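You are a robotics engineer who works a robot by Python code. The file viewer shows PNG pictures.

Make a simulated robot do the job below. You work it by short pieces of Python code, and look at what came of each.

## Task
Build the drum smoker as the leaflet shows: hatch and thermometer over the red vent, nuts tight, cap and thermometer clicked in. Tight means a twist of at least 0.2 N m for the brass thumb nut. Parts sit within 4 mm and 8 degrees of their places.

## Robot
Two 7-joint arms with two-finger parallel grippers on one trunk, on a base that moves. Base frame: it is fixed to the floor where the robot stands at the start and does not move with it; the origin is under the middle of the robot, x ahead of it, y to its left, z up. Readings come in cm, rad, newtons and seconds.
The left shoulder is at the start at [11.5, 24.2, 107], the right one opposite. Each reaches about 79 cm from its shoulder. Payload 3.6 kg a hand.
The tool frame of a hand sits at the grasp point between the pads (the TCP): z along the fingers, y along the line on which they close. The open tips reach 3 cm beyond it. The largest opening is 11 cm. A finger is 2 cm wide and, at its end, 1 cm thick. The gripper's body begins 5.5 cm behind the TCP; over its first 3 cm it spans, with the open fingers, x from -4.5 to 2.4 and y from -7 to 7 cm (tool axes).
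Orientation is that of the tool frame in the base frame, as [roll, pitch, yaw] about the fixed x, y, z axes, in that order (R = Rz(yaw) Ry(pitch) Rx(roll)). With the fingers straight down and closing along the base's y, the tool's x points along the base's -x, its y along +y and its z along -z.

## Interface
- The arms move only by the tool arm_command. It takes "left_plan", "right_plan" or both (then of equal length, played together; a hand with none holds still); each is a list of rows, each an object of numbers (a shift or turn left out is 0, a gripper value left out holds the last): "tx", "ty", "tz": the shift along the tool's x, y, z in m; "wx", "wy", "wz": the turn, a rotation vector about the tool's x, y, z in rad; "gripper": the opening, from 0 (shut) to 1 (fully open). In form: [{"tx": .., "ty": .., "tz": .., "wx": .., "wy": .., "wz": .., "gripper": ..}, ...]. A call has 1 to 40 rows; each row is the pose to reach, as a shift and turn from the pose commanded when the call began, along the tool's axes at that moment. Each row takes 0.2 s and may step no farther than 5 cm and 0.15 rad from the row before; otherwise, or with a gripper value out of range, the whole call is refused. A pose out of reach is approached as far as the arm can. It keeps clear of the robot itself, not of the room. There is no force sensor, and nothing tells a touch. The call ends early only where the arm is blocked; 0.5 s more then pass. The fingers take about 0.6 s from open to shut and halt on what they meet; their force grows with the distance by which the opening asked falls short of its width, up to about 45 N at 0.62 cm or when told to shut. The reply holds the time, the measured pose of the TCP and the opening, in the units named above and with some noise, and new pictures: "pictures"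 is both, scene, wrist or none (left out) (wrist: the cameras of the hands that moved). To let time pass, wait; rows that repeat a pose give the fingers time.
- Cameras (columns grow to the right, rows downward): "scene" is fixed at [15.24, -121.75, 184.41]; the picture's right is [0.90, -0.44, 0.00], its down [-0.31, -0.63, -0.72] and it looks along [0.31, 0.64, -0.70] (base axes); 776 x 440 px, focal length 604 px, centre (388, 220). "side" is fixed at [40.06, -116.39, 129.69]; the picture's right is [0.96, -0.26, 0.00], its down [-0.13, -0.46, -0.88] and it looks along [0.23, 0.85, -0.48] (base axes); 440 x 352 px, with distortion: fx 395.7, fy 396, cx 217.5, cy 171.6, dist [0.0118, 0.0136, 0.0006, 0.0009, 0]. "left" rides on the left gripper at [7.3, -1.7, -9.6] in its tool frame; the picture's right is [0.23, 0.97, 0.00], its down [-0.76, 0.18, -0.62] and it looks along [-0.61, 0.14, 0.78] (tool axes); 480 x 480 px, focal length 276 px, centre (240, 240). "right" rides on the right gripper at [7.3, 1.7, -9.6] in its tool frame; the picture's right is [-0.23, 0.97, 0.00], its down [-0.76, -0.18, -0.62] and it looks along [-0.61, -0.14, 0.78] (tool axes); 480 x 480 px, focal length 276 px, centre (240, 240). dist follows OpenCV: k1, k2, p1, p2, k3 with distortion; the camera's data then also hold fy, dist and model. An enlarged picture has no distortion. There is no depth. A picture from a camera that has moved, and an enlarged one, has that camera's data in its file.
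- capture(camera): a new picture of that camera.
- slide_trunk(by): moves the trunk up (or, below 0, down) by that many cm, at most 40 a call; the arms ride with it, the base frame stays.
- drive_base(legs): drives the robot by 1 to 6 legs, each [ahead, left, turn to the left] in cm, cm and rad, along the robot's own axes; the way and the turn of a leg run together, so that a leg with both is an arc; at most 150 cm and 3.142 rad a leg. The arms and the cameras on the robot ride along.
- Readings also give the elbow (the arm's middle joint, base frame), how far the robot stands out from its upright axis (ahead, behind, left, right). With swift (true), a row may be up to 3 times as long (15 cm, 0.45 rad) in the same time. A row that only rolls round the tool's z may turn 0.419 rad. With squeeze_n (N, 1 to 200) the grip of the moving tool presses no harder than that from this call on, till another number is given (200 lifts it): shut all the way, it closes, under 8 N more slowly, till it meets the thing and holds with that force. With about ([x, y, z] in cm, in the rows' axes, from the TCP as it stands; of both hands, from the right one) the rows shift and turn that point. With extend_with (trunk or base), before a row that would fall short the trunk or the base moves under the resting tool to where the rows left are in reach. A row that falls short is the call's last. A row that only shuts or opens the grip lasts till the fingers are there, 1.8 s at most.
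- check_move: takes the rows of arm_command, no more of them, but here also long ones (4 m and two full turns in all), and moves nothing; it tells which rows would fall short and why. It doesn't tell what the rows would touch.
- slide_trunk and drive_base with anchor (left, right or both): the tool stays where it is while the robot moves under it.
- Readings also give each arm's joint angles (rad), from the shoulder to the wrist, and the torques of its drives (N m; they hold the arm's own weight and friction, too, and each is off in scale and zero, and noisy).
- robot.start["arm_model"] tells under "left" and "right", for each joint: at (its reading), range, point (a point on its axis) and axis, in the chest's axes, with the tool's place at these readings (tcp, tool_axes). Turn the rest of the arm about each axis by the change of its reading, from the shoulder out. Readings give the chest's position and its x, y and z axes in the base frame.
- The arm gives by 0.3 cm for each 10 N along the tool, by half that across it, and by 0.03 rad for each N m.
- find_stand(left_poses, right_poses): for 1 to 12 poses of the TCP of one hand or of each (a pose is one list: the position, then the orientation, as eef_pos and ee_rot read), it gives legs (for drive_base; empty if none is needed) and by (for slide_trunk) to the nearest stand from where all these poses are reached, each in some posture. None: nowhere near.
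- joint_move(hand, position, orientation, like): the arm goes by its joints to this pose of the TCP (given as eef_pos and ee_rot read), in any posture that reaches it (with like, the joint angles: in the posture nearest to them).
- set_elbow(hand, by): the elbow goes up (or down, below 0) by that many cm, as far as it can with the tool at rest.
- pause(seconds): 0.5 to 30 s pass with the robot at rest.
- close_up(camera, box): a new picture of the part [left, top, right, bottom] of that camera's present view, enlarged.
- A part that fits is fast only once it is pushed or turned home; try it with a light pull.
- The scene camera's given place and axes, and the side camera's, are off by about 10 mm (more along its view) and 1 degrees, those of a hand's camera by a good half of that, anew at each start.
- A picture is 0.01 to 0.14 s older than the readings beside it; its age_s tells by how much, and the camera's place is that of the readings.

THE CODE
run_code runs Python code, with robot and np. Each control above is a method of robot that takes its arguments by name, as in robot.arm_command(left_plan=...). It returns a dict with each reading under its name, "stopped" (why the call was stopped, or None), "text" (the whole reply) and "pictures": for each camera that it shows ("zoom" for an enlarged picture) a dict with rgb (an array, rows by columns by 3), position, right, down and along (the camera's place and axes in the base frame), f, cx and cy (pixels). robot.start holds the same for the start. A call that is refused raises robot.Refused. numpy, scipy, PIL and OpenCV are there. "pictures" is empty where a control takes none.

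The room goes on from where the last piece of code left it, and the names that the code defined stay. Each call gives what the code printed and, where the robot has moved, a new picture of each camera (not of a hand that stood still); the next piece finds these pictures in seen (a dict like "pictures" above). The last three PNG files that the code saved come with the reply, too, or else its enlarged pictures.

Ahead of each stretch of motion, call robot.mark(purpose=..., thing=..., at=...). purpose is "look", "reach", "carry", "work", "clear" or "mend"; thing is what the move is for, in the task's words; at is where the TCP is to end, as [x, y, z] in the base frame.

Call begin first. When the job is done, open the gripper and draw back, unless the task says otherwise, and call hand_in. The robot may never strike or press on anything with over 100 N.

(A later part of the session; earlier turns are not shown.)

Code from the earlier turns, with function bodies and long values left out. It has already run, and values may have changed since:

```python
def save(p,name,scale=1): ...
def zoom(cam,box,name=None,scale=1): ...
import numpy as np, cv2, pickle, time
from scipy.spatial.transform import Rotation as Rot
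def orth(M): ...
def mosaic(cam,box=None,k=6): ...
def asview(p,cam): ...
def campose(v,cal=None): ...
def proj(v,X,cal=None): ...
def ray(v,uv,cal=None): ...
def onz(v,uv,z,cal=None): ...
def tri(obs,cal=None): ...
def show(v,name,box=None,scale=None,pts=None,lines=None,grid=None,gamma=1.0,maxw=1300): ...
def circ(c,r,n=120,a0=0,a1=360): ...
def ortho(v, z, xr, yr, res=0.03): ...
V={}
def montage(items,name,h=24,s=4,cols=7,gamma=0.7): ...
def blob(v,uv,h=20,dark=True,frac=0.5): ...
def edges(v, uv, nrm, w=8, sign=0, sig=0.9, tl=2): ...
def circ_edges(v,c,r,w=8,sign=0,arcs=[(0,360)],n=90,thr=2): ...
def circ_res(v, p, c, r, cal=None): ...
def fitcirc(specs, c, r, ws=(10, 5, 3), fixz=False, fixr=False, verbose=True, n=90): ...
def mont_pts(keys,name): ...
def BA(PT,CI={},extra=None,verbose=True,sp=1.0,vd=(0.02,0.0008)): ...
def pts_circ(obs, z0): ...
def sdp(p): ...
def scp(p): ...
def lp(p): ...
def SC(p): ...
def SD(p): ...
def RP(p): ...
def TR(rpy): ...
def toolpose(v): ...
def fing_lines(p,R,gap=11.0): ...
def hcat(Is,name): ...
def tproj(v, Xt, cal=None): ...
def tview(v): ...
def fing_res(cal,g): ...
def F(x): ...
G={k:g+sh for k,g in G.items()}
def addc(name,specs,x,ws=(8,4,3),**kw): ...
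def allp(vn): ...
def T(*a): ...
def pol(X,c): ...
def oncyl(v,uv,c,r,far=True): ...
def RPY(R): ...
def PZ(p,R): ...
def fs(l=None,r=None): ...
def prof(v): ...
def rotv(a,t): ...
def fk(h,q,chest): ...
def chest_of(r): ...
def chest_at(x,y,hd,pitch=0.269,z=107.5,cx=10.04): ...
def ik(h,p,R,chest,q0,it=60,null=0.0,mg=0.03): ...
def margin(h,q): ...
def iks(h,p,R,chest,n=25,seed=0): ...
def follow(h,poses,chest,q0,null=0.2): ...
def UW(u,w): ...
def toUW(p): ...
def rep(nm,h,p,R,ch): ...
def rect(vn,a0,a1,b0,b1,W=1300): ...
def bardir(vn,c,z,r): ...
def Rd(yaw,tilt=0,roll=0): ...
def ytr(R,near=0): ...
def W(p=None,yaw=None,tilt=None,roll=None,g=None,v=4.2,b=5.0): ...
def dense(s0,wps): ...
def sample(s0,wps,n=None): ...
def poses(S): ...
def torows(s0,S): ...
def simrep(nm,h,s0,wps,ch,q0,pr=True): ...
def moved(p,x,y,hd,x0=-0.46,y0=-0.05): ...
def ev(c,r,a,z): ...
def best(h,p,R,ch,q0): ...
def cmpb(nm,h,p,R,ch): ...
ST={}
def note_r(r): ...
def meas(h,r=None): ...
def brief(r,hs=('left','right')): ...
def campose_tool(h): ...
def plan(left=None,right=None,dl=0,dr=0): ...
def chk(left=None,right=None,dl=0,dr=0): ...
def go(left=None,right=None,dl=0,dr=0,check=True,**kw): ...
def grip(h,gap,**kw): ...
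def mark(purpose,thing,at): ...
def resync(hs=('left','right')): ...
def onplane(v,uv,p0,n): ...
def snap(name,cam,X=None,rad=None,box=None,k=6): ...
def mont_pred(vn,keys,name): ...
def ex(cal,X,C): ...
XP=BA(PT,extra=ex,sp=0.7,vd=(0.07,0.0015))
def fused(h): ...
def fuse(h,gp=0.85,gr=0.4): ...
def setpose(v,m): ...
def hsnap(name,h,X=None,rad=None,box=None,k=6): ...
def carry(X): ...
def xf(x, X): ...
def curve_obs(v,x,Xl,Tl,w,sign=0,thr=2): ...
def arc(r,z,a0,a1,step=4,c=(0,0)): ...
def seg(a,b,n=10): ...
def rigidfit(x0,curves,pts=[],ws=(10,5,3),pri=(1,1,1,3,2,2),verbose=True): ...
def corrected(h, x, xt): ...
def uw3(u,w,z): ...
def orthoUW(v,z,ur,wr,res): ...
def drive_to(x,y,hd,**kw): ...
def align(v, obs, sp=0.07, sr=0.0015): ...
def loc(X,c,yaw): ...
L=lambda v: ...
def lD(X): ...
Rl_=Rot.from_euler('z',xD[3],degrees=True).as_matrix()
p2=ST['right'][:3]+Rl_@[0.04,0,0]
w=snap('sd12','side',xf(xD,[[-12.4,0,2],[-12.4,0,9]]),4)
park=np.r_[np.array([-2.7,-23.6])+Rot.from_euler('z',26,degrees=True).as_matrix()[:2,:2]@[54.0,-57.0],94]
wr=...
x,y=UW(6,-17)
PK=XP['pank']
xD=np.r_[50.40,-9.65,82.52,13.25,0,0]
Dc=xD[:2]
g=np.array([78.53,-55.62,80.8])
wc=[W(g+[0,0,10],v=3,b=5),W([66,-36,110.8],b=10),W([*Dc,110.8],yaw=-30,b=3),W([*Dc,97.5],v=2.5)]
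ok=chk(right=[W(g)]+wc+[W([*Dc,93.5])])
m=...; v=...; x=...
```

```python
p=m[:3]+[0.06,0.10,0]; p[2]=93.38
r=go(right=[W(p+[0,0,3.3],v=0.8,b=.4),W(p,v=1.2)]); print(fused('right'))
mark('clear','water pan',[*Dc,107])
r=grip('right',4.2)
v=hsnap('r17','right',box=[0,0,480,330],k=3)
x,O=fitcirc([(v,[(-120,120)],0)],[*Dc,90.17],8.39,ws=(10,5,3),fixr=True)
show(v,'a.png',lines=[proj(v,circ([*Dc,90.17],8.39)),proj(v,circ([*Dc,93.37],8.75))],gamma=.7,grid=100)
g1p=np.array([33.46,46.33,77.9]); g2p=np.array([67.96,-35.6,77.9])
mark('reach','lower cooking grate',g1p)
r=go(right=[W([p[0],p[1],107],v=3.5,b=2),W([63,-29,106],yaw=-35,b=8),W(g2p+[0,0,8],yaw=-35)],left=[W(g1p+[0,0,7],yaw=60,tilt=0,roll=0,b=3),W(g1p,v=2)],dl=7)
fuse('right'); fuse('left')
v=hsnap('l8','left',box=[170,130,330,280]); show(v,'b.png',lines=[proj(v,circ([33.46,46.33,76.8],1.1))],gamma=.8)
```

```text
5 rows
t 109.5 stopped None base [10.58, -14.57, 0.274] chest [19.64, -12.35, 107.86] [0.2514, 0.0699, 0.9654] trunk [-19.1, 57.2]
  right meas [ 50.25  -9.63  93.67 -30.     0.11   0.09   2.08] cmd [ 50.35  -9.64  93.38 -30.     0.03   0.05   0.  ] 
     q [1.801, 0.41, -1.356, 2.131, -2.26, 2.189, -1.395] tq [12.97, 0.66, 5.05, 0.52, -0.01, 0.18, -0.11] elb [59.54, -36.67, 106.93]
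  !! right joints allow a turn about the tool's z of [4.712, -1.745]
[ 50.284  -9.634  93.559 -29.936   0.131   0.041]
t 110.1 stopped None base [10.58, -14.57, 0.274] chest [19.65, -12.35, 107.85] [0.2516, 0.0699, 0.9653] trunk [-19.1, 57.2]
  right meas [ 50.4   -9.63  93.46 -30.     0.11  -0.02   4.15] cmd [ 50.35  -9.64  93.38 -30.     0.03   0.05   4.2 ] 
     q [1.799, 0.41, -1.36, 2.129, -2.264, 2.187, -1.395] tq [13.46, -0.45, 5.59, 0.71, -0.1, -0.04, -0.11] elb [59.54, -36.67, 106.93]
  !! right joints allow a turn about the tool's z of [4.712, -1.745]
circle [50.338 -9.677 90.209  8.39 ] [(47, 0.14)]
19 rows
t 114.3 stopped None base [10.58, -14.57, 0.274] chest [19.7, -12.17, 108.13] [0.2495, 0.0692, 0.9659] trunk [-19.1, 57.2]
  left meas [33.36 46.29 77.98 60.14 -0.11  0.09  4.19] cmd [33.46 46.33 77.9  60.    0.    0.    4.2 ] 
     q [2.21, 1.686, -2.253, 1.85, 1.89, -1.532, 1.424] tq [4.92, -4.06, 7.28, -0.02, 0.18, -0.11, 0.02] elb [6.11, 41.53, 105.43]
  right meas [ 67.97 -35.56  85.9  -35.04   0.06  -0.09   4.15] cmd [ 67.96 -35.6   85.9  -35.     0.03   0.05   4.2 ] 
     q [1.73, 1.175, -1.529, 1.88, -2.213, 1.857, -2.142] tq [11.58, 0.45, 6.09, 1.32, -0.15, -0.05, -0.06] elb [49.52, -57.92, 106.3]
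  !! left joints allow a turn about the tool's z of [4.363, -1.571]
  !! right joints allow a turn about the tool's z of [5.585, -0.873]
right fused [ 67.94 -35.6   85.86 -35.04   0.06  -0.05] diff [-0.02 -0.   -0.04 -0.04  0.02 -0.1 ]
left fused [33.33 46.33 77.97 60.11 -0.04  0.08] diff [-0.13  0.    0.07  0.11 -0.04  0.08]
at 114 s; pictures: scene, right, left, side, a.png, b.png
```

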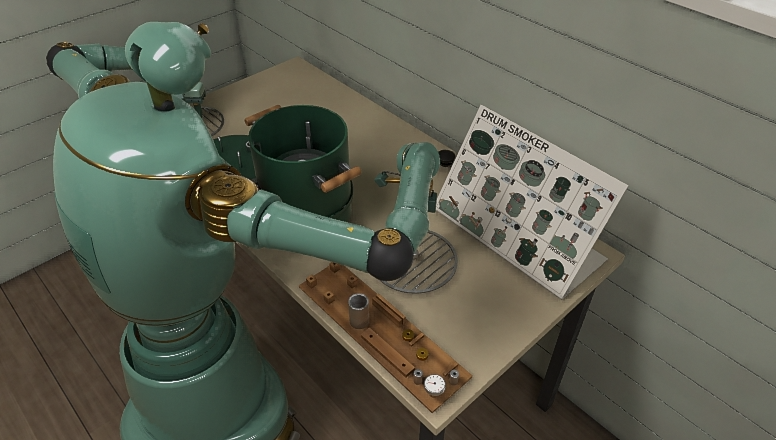

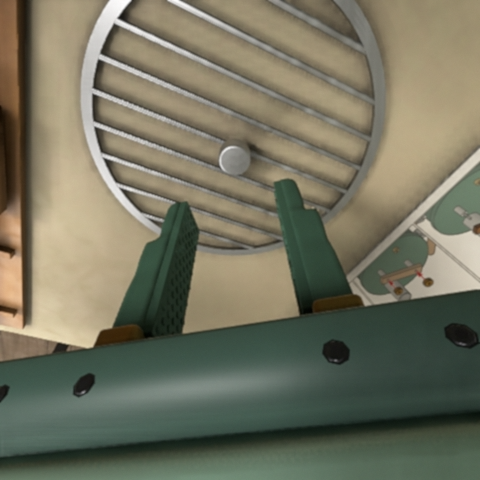

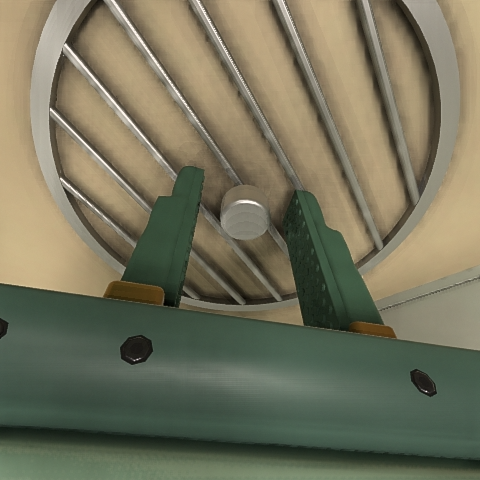

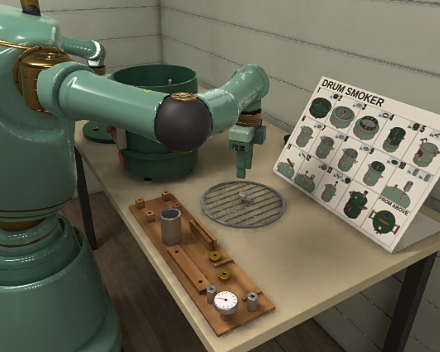

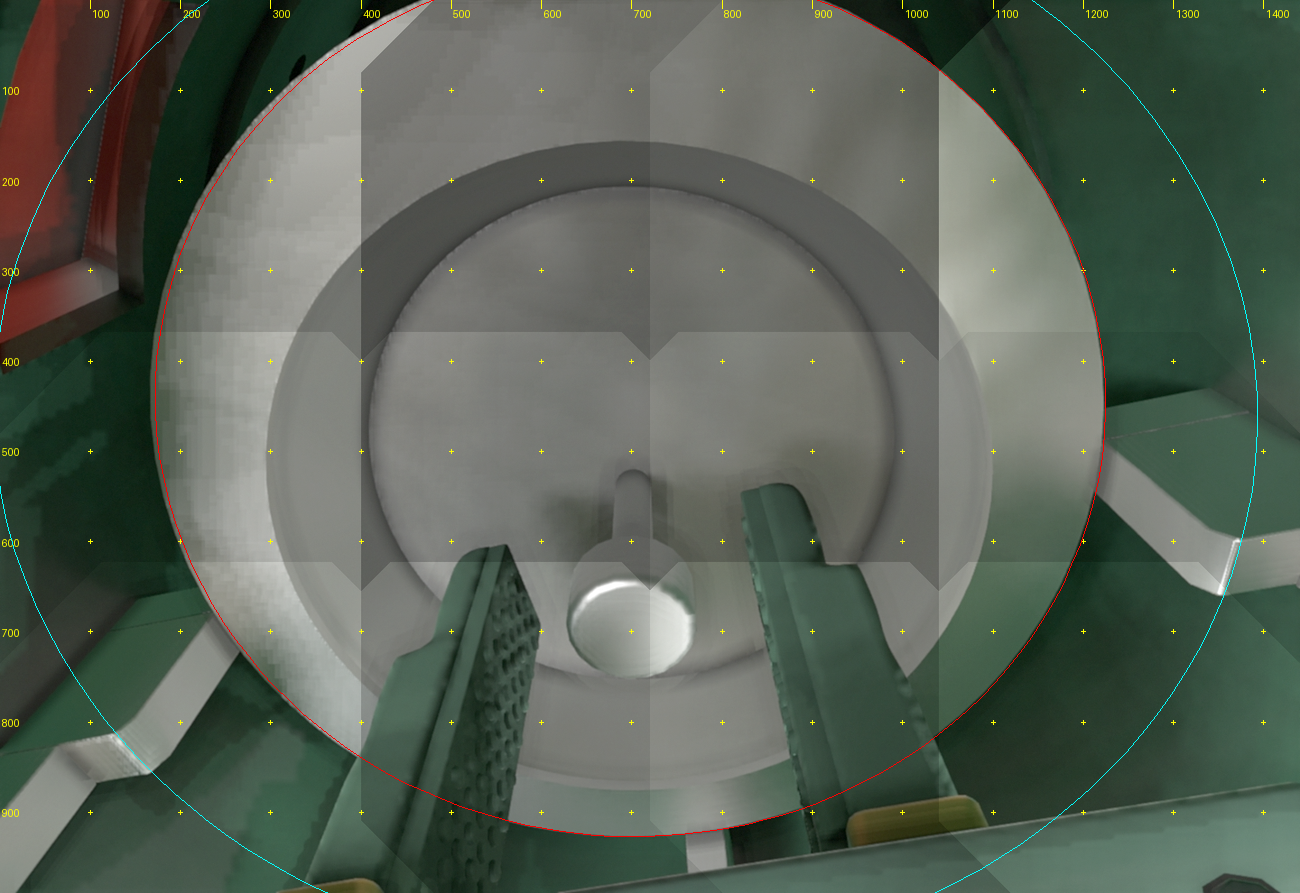

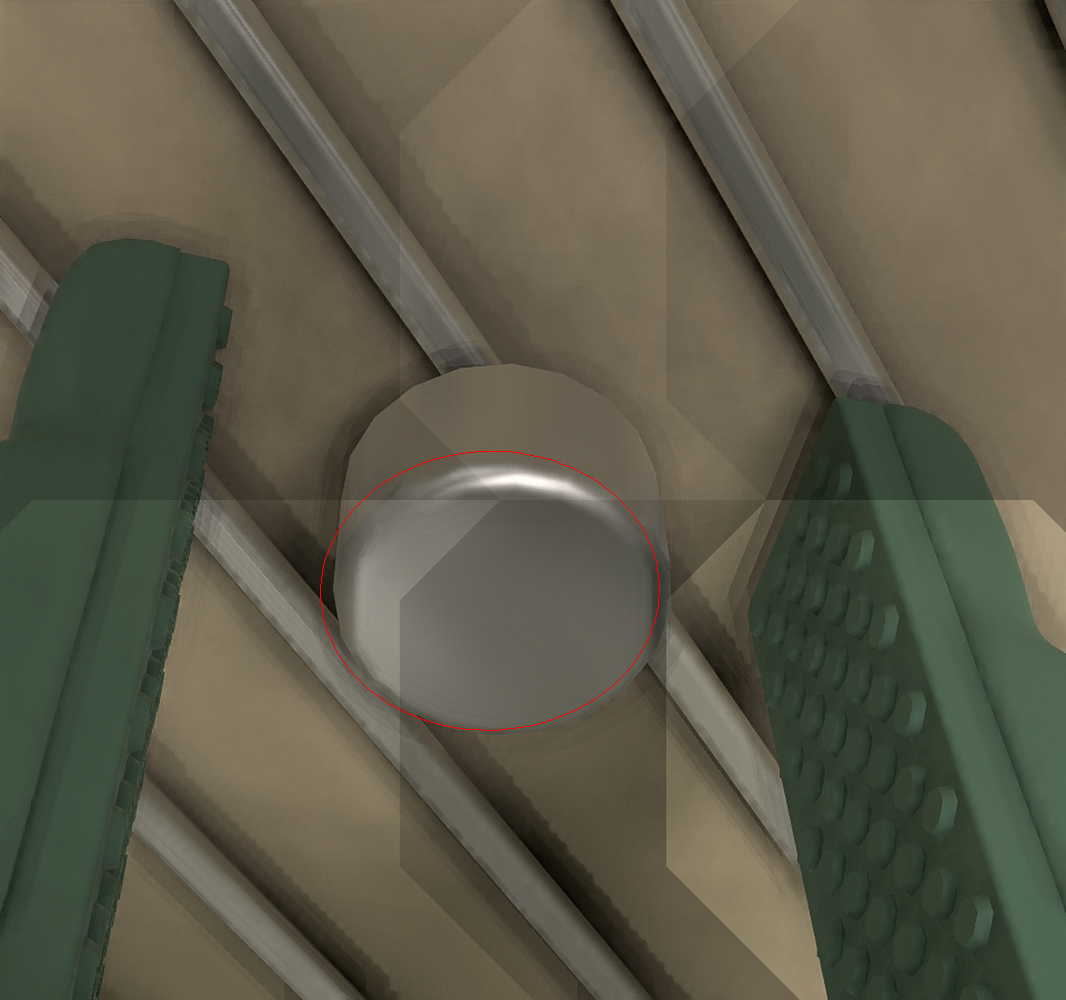

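```python
a3,_=bardir('l7',[33.46,46.33],74.35,9); print(a3)
v=hsnap('r18','right',box=[70,0,400,270],k=4); x2,O=fitcirc([(v,[(-150,70)],0)],[67.96,-35.6,74.53],10.8,ws=(10,5,3),fixz=True)
r=grip('left',0); mg_=fuse('left',gr=0.3)
mark('carry','lower cooking grate',[*Dc,97.3])
r=robot.slide_trunk(by=12); note_r(r); resync(); brief(r)
```

```text
105.75
circle [ 67.883 -35.609  74.53   10.744] [(47, 0.16)]
t 115.2 stopped None base [10.58, -14.57, 0.274] chest [19.71, -12.15, 108.12] [0.2496, 0.0693, 0.9659] trunk [-19.4, 56.9]
  left meas [33.41 46.32 77.79 60.14 -0.23  0.09  2.08] cmd [33.35 46.33 77.96 60.05 -0.02  0.03  0.  ] 
     q [2.208, 1.682, -2.255, 1.848, 1.89, -1.529, 1.424] tq [5.19, -4.69, 7.87, 0.0, 0.13, 0.02, 0.01] elb [6.11, 41.53, 105.43]
  !! left joints allow a turn about the tool's z of [4.363, -1.571]
left fused [33.39 46.35 77.84 60.18 -0.08  0.07] diff [ 0.04  0.02 -0.11  0.13 -0.06  0.04]
left cam [33.43 46.35 89.67 60.13  0.21  0.24] read [33.46 46.36 89.83 60.19  0.23  0.03  2.08]
right cam [ 67.98 -35.65  97.68 -35.02   0.08  -0.17] read [ 68.03 -35.46  97.84 -35.04   0.06  -0.03   4.15]
t 117.2 stopped None base [10.58, -14.57, 0.274] chest [15.42, -13.42, 119.85] [0.1335, 0.0373, 0.9903] trunk [-31.4, 44.9]
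  left meas [33.46 46.36 89.83 60.19  0.23  0.03  2.08] cmd [33.44 46.36 89.75 60.16  0.22  0.14  0.  ] 
     q [1.4, 1.529, -1.592, 1.716, 1.932, -1.48, 1.405] tq [7.83, 4.84, 8.14, 0.1, 0.28, -0.17, 0.05] elb [6.39, 41.36, 118.05]
  right meas [ 68.03 -35.46  97.84 -35.04   0.06  -0.03   4.15] cmd [ 68.01 -35.55  97.76 -35.03   0.07  -0.1    4.2 ] 
     q [1.635, 1.058, -1.557, 1.686, -2.197, 1.848, -2.217] tq [13.67, 1.29, 6.49, 1.25, -0.14, 0.09, -0.11] elb [47.86, -56.03, 118.67]
at 117 s; pictures: scene, right, left, side, 853_zoom.png, 854_zoom.png, 855_zoom.png
```

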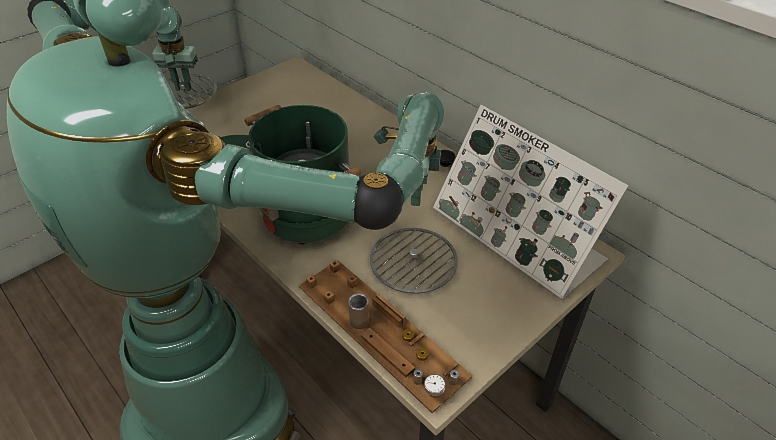

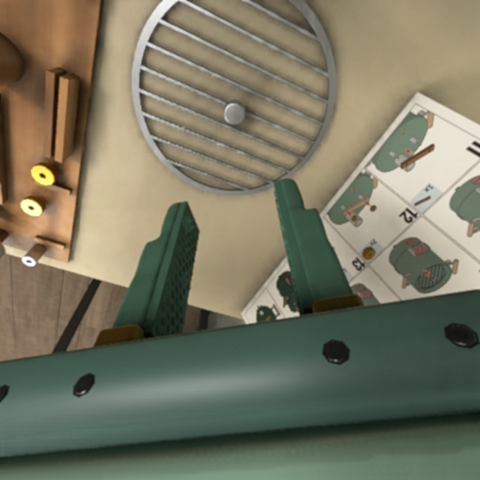

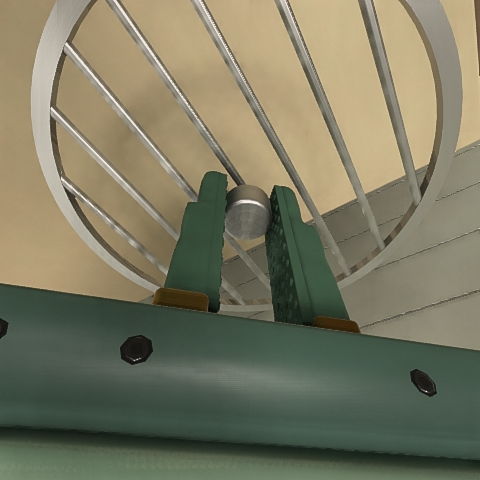

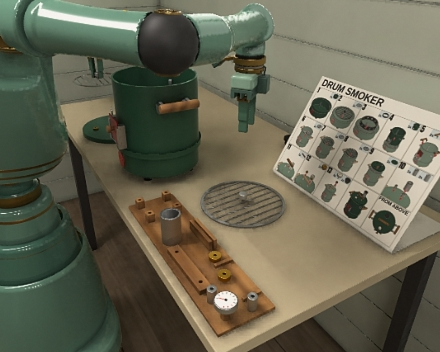

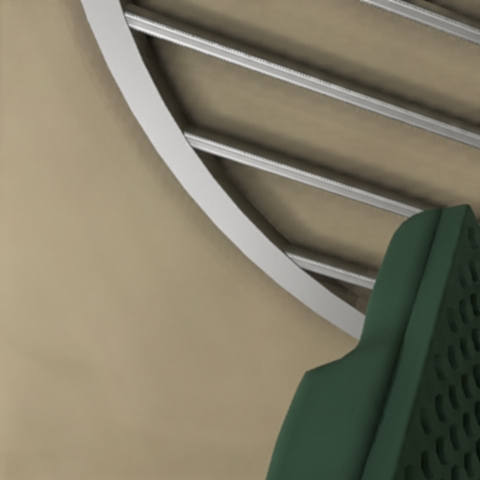

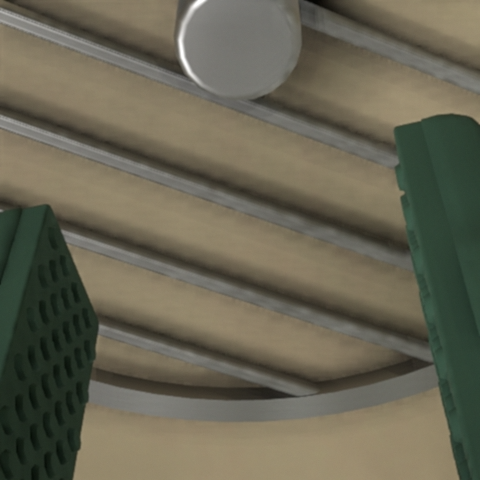

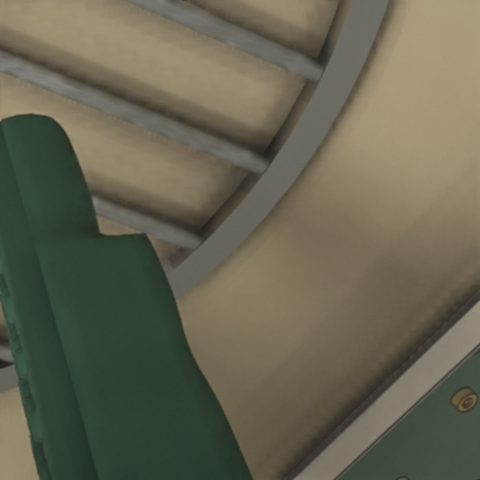

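```python
g2p=np.array([67.92,-35.6,77.9])
wl=[W([38,32,108],yaw=30,tilt=0,roll=0,b=9),W([*Dc,108],yaw=-32.3,b=3),W([*Dc,102.3],v=2.2)]
wr=[W(g2p+[0,0,5],yaw=-35,tilt=0,roll=0,v=3,b=2),W(g2p,v=2)]
ok=chk(left=wl+[W([*Dc,97.2])],right=wr)
if ok:
    r=go(left=wl,right=wr,dr=6); m=fuse('left'); fuse('right')
    v=hsnap('l9','left',box=[0,0,480,330],k=3)
    Rg_=Rd(*mg_[3:6]); Rm=Rd(*m[3:6]); c=carry([33.42,46.35,74.53]); print(c)
    x,O=fitcirc([(v,[(-125,-45),(-15,75)],0)],c,9.6,ws=(10,5,3),fixr=True)
    u=snap('sc14','scene',[[*Dc,100]],12)
    L=lambda v:[proj(v,circ(x[:3],9.6)),proj(v,circ([*Dc,101.39],10.98)),proj(v,circ([*Dc,97.37],10)),proj(v,circ([*Dc,97.37],11))]
    show(v,'a.png',lines=L(v),gamma=.7,grid=100); show(u,'b.png',lines=L(u),gamma=.7)
```

```text
24 rows: every row is in reach
22 rows
t 122.0 stopped None base [10.58, -14.57, 0.274] chest [15.53, -13.4, 119.67] [0.134, 0.0369, 0.9903] trunk [-31.1, 45.2]
  left meas [ 50.14  -9.63 102.76 -32.41  -0.    -0.15   2.08] cmd [ 50.4   -9.65 102.3  -32.3    0.     0.     0.  ] 
     q [1.607, 0.052, -1.393, 1.695, 2.257, -2.182, 1.555] tq [14.4, 0.14, 8.12, 0.2, 0.1, 0.0, 0.02] elb [41.27, 17.37, 116.54]
  right meas [ 67.82 -35.38  78.21 -35.04  -0.     0.15   4.15] cmd [ 67.92 -35.6   77.9  -35.     0.     0.     4.2 ] 
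     q [1.227, 0.904, -1.567, 1.415, -2.21, 1.365, -2.08] tq [13.35, 2.93, 5.14, 2.12, -0.1, -0.02, -0.07] elb [48.05, -52.89, 109.64]
  !! left joints allow a turn about the tool's z of [4.887, -2.443]
  !! right joints allow a turn about the tool's z of [5.411, -1.047]
left fused [ 50.17  -9.64 102.78 -32.36   0.06  -0.18] diff [-0.23  0.01  0.48 -0.06  0.06 -0.18]
right fused [ 67.92 -35.47  78.07 -35.07   0.05   0.09] diff [-0.    0.13  0.17 -0.07  0.05  0.09]
[50.164 -9.683 99.464]
circle [50.149 -9.66  99.38   9.6  ] [(36, 0.1)]
at 122 s; pictures: scene, right, left, side, a.png, b.png
```

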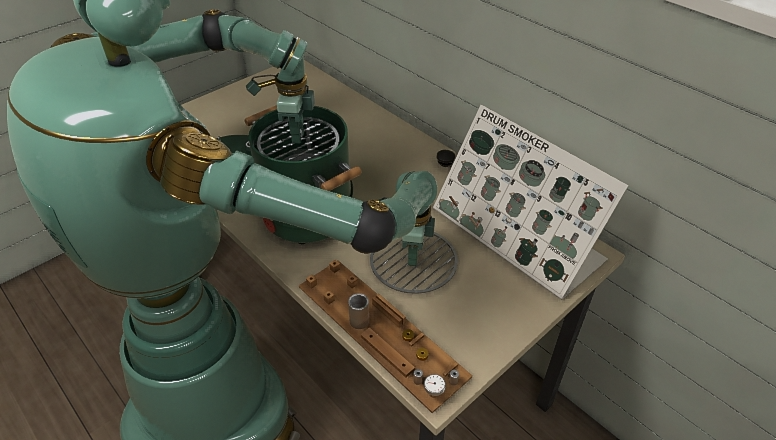

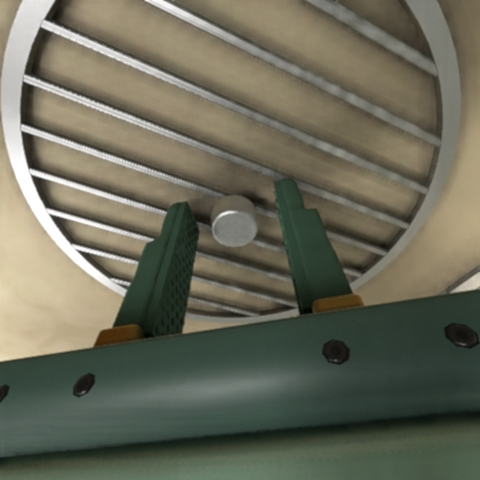

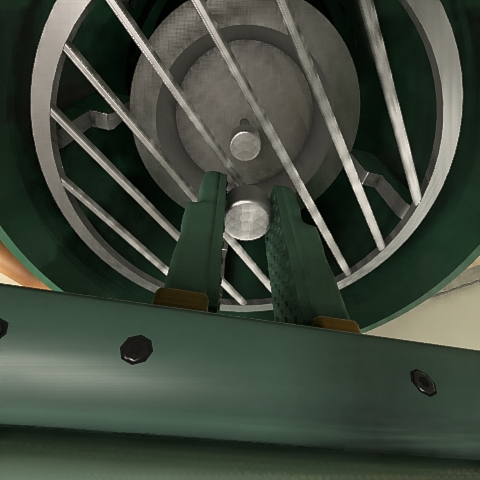

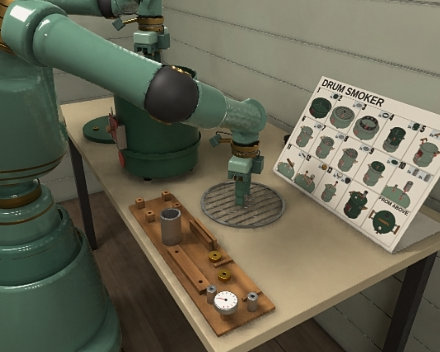

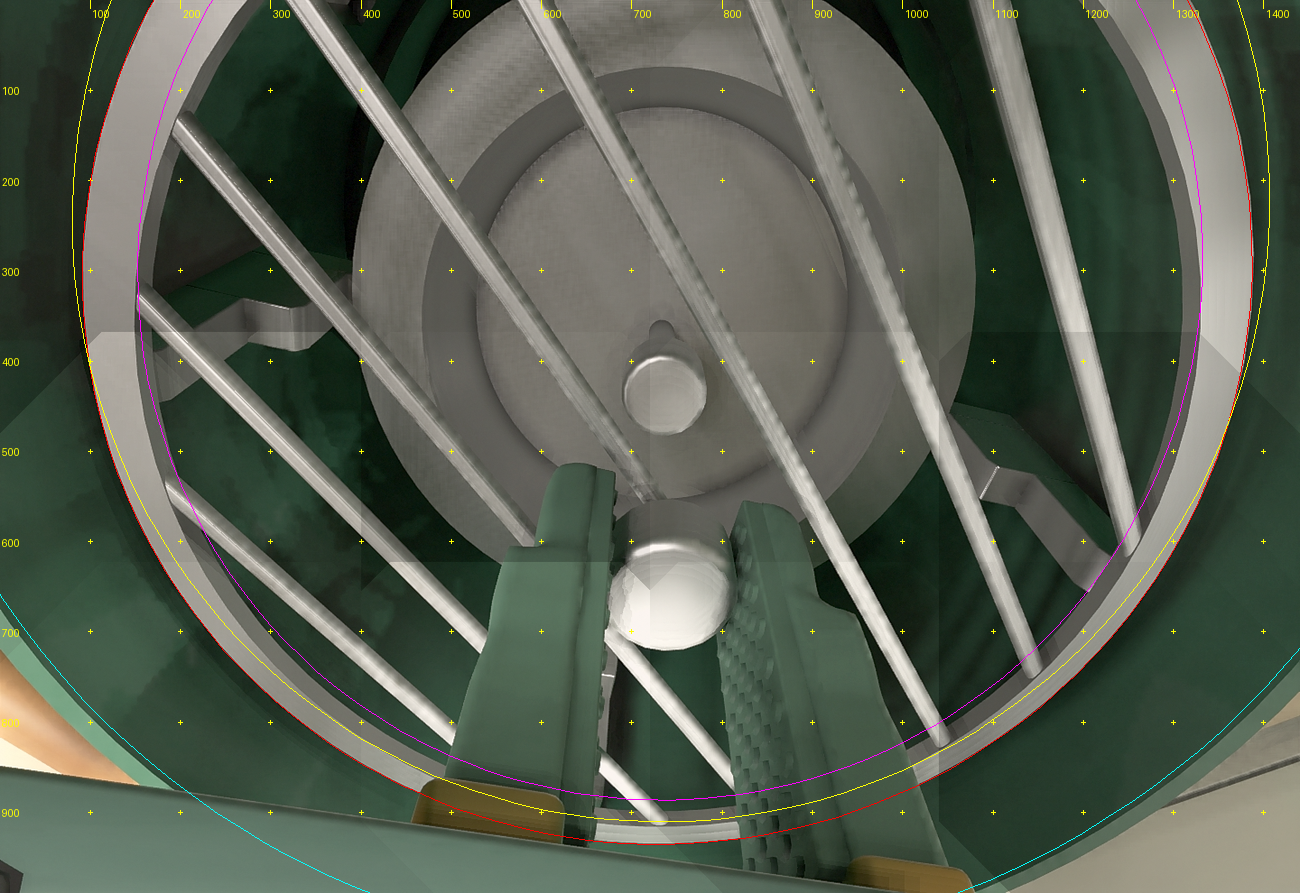

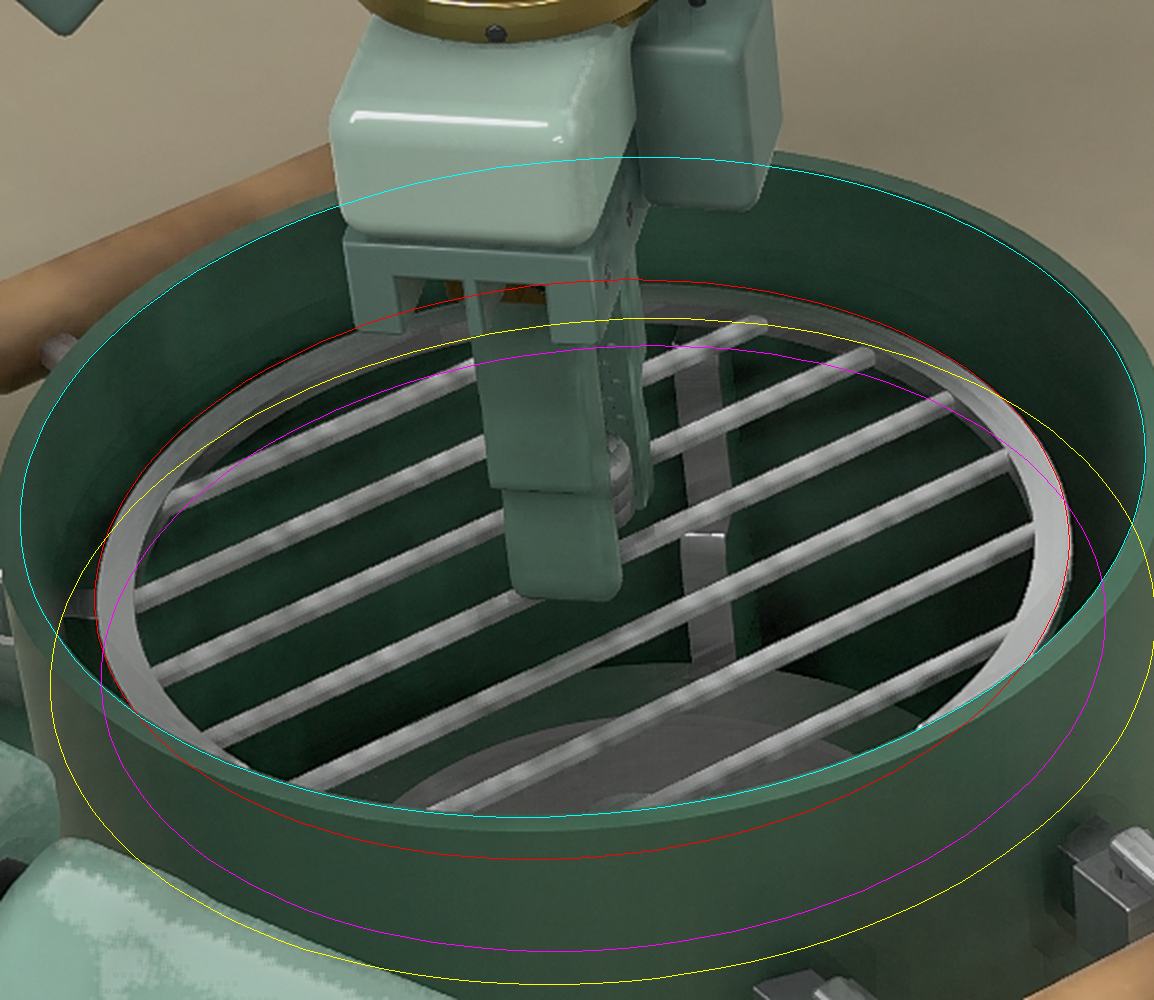

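```python
p=m[:3]+[0.24,0.01,0]; p[2]=97.17
r=go(left=[W(p+[0,0,4.6],v=0.8,b=.4),W(p,v=1.3)]); print(fused('left'))
r=robot.arm_command(left_plan=[{'gripper':4.2/11}],right_plan=[{'gripper':0.0}]); note_r(r); ST['left'][6]=4.2; ST['right'][6]=0; brief(r)
mg_=fuse('right',gr=0.3)
v=hsnap('l10','left',box=[0,0,480,330],k=3); x,O=fitcirc([(v,[(-125,-45),(-15,75)],0)],[*Dc,93.87],9.6,ws=(10,5,3),fixr=True)
show(v,'a.png',lines=[proj(v,circ([*Dc,93.87],9.6)),proj(v,circ([*Dc,97.37],10))],gamma=.7,grid=100)
Lc=np.array([39.01,21.66]); 
wl=[W([p[0],p[1],107.5],v=3.5,b=2),W([41,17,107],yaw=5,g=9,b=7),W([*Lc,86],yaw=16.76,g=11)]
q=ST['right'][:3].copy()
wr=[W(q+[0,0,8],v=3,b=3),W([66,-34,108],b=7),W([*Dc,108],yaw=-40.7,b=2),W([*Dc,106],v=2)]
mark('carry','upper cooking grate',[*Dc,101.3])
assert abs(x[2]-93.87)<0.3
r=go(left=wl,right=wr,dr=2); fuse('left'); m=fuse('right')
v=hsnap('r19','right',box=[0,0,480,330],k=3)
Rg_=Rd(*mg_[3:6]); Rm=Rd(*m[3:6]); c=carry([67.9,-35.6,74.53]); print(c)
x,O=fitcirc([(v,[(-130,-60),(-20,50)],0)],c,10.76,ws=(10,5,3),fixr=True)
u=snap('sc15','scene',[[*Dc,101]],12)
L=lambda v:[proj(v,circ(x[:3],10.76)),proj(v,circ([*Dc,101.39],10.98)),proj(v,circ([*Dc,101.39],11.48))]
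show(v,'b.png',lines=L(v),gamma=.7,grid=100); show(u,'c.png',lines=L(u),gamma=.7)
```

```text
6 rows
t 123.4 stopped None base [10.58, -14.57, 0.274] chest [15.3, -13.45, 119.72] [0.1326, 0.0367, 0.9905] trunk [-31.1, 45.2]
  left meas [ 50.3   -9.68  97.45 -32.41  -0.    -0.15   2.08] cmd [ 50.41  -9.63  97.17 -32.33   0.02  -0.07   0.  ] 
     q [1.461, 0.051, -1.412, 1.676, 2.089, -2.159, 1.503] tq [12.21, -1.47, 6.32, 0.74, -0.04, 0.08, -0.01] elb [40.32, 17.24, 112.31]
  !! left joints allow a turn about the tool's z of [4.887, -2.443]
[ 50.385  -9.752  97.459 -32.352   0.043  -0.108]
t 124.5 stopped None base [10.58, -14.57, 0.274] chest [15.43, -13.48, 119.73] [0.1334, 0.0367, 0.9904] trunk [-31.1, 45.2]
  left meas [ 50.46  -9.6   97.06 -32.41  -0.11  -0.15   4.18] cmd [ 50.41  -9.63  97.17 -32.33   0.02  -0.07   4.2 ] 
     q [1.454, 0.051, -1.412, 1.677, 2.082, -2.157, 1.501] tq [13.61, -1.09, 7.29, 0.92, 0.19, -0.07, -0.06] elb [40.21, 17.3, 112.09]
  right meas [ 67.94 -35.64  78.05 -35.04  -0.     0.15   2.1 ] cmd [ 67.92 -35.49  78.05 -35.03   0.02   0.03   0.  ] 
     q [1.225, 0.901, -1.567, 1.41, -2.208, 1.363, -2.082] tq [14.61, 3.54, 5.93, 1.98, -0.19, -0.09, -0.1] elb [48.02, -53.2, 109.2]
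  !! left joints allow a turn about the tool's z of [4.887, -2.443]
  !! right joints allow a turn about the tool's z of [5.411, -1.047]
right fused [ 67.99 -35.6   77.98 -35.07   0.05   0.08] diff [ 0.07 -0.11 -0.07 -0.04  0.02  0.05]
circle [50.413 -9.612 93.982  9.6  ] [(34, 0.12)]
21 rows
t 129.0 stopped None base [10.58, -14.57, 0.274] chest [15.44, -13.4, 119.77] [0.134, 0.0371, 0.9903] trunk [-31.1, 45.2]
  left meas [38.99 21.58 85.86 16.54  0.11 -0.26 10.98] cmd [39.01 21.66 86.   16.76  0.02 -0.07 11.  ] 
     q [1.117, 1.11, -1.403, 2.155, 1.665, -1.686, 1.587] tq [8.86, 4.16, 6.44, 1.67, 0.17, -0.07, 0.03] elb [17.06, 39.93, 110.48]
  right meas [ 50.3   -9.66 106.23 -40.37  -0.06   0.26   2.1 ] cmd [ 50.4   -9.65 106.   -40.7    0.03   0.05   0.  ] 
     q [1.73, 0.415, -1.4, 1.979, -2.227, 2.142, -1.337] tq [15.36, 0.67, 7.07, 0.55, -0.14, -0.08, -0.07] elb [55.07, -37.81, 120.43]
  !! left joints allow a turn about the tool's z of [4.538, -1.396]
  !! right joints allow a turn about the tool's z of [4.712, -1.745]
left fused [39.04 21.55 85.86 16.59  0.06 -0.25] diff [ 0.03 -0.11 -0.14 -0.17  0.04 -0.18]
right fused [ 50.34  -9.68 106.17 -40.42  -0.03   0.22] diff [-0.06 -0.03  0.17  0.28 -0.06  0.17]
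[ 50.253  -9.658 102.716]
circle [ 50.382  -9.662 102.59   10.76 ] [(30, 0.25)]
at 129 s; pictures: scene, right, left, side, a.png, b.png, c.png
```

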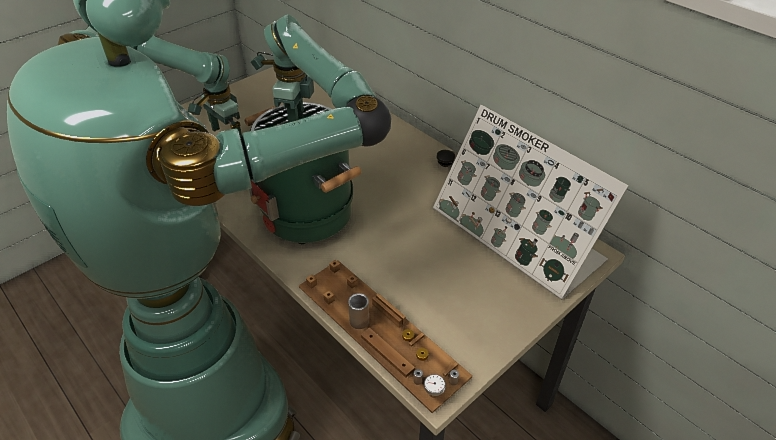

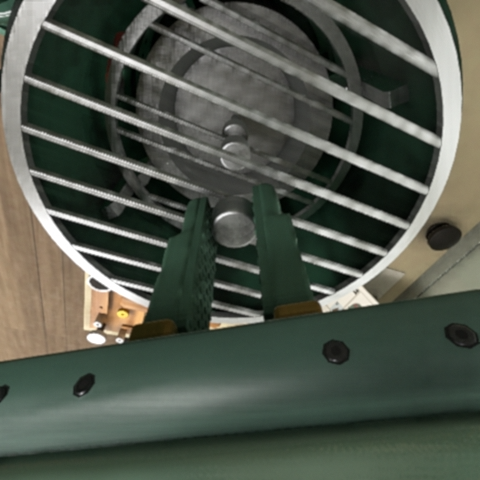

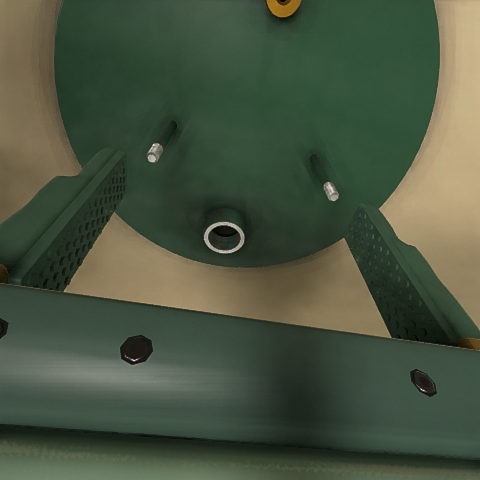

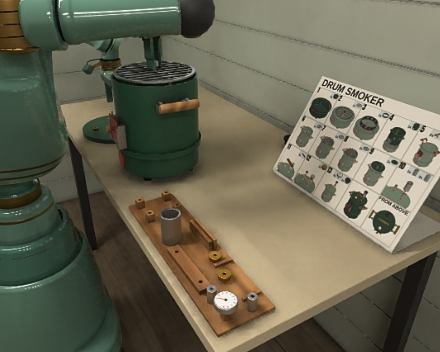

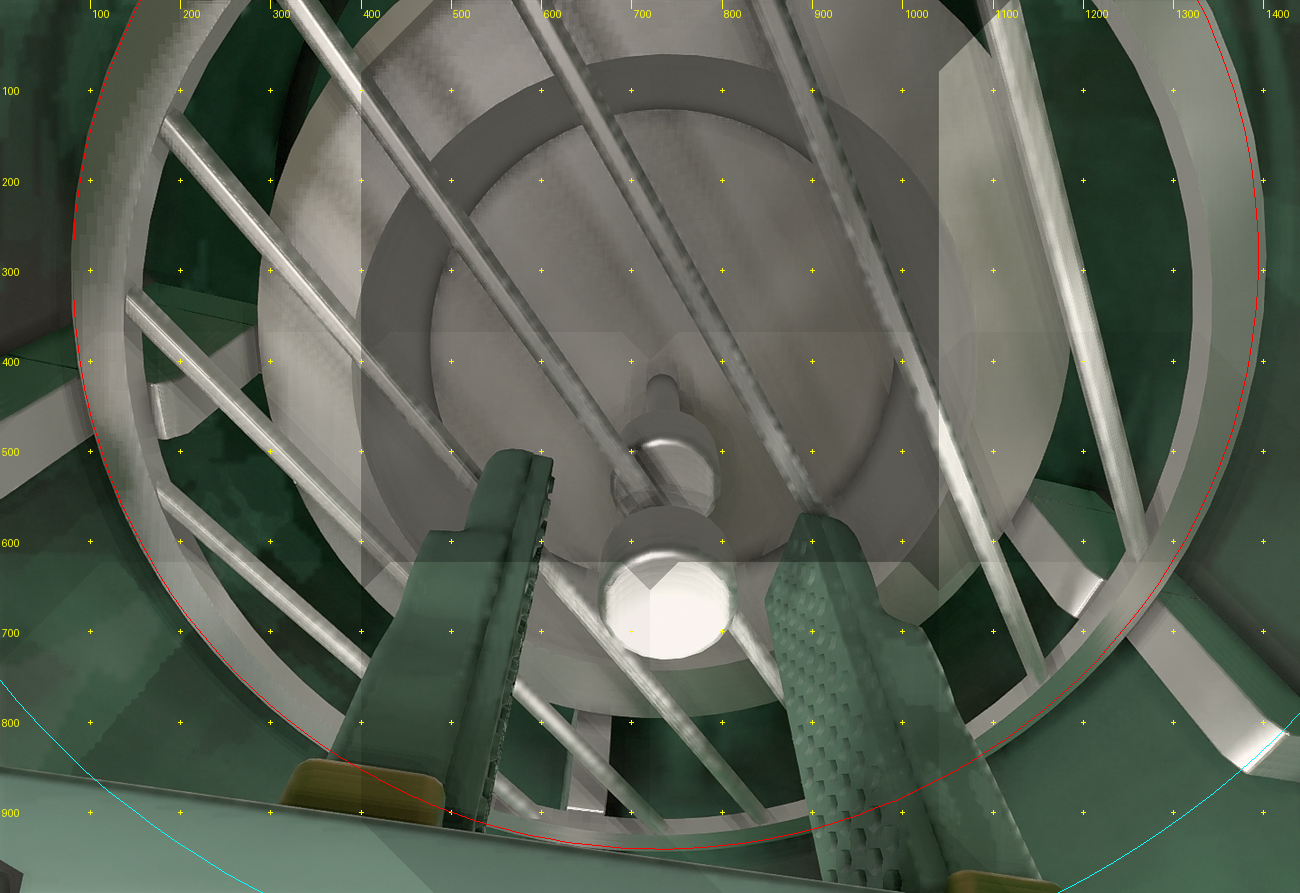

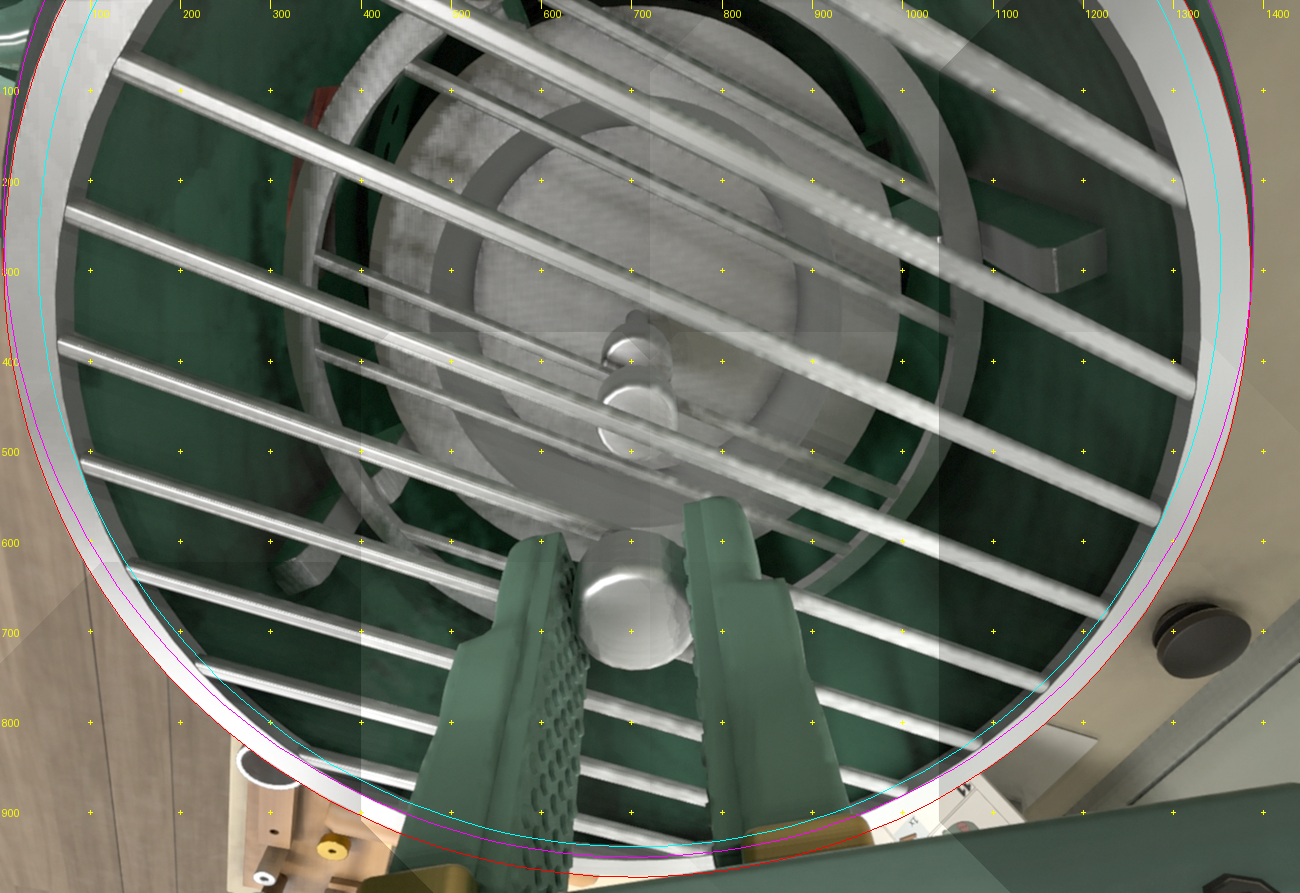

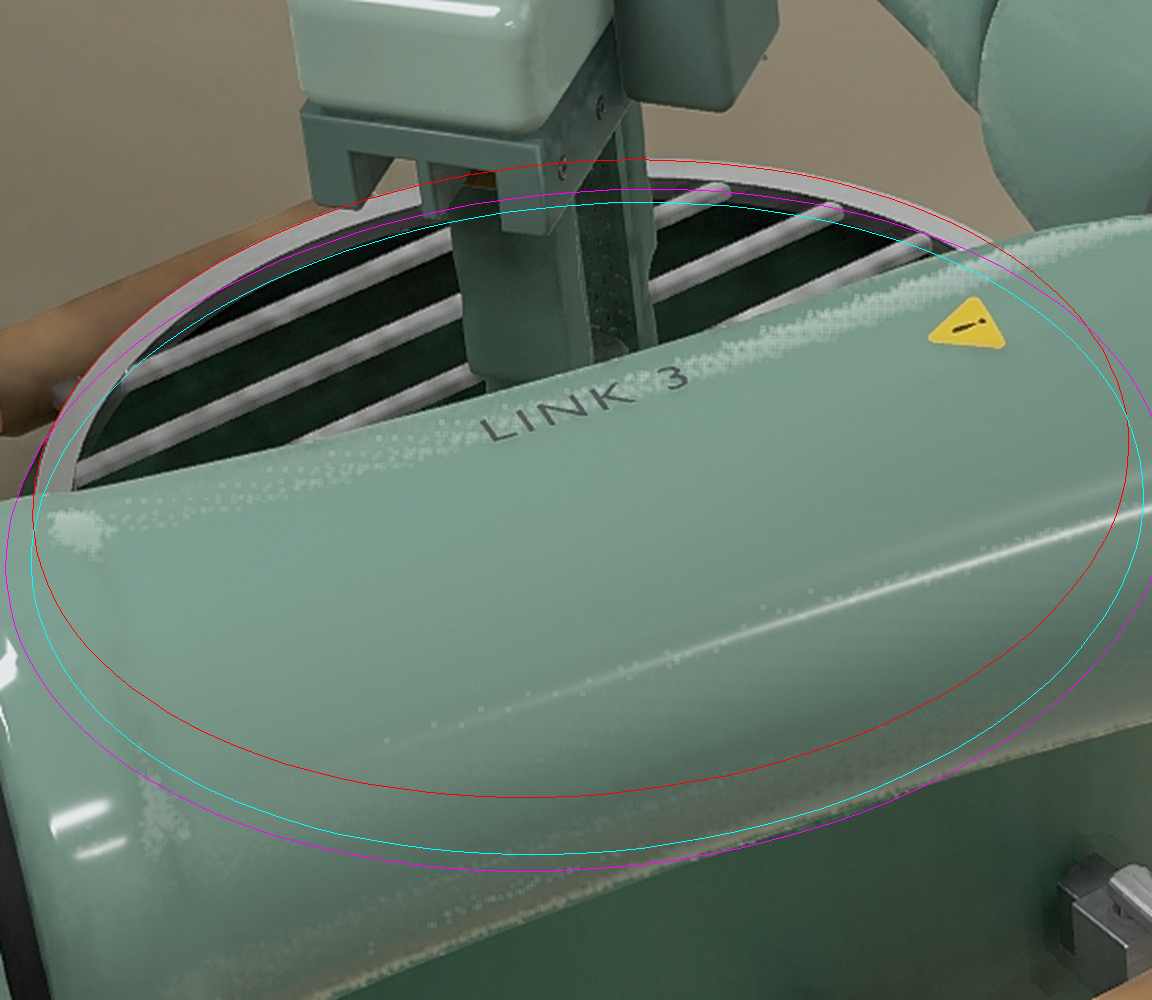

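```python
p=m[:3]+[0.03,0.01,0]; p[2]=101.33
r=go(right=[W(p+[0,0,3.6],v=0.6,b=.3),W(p,v=1.2)]); m=fused('right'); print(m)
v=hsnap('r20','right',box=[0,0,480,330],k=3); x,O=fitcirc([(v,[(-130,-60),(-20,50)],0)],[*Dc,97.92],10.76,ws=(10,5,3),fixr=True)
show(v,'a.png',lines=[proj(v,circ([*Dc,97.92],10.76)),proj(v,circ([*Dc,101.39],10.98))],gamma=.7,grid=100)
v=hsnap('l11','left',box=[40,0,450,290])
montage([(k,v,proj(v,XP[k])) for k in ('studR','studL')]+[('collar',v,proj(v,[45.9,23.7,77.35]))],'b.png',h=70,s=3)
x,O=fitcirc([(v,[(-30,50),(100,150),(-120,-70)],0)],G['lid'][:3],12.18,ws=(12,5,3),fixz=True)
xc,O=fitcirc([(v,None,0),(V['l4'],None,0),(V['l1'],None,0)],[45.85,23.7,77.33],1.6,ws=(20,10,5,3))
show(v,'c.png',box=[900,1150,1300,1600],lines=[proj(v,circ(xc[:3],xc[3]))],grid=50,gamma=.7)
```

```text
6 rows
t 130.7 stopped None base [10.58, -14.57, 0.274] chest [15.3, -13.47, 119.81] [0.1328, 0.037, 0.9905] trunk [-31.1, 45.2]
  right meas [ 50.39  -9.65 101.6  -40.37  -0.06   0.26   2.1 ] cmd [ 50.37  -9.67 101.33 -40.59   0.     0.12   0.  ] 
     q [1.618, 0.422, -1.438, 1.993, -2.32, 2.086, -1.312] tq [14.12, 0.16, 5.47, 1.21, -0.18, 0.04, -0.05] elb [54.61, -38.19, 117.25]
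  !! right joints allow a turn about the tool's z of [4.712, -1.92]
[ 50.37   -9.673 101.558 -40.377   0.004   0.158]
circle [50.391 -9.669 97.981 10.76 ] [(31, 0.07)]
circle [38.939 21.618 75.475 12.194] [(40, 0.15)]
circle [45.854 23.688 77.355  1.608] [(90, 0.14), (68, 1.58), (77, 2.05)]
at 131 s; pictures: scene, right, side, a.png, b.png, c.png
```

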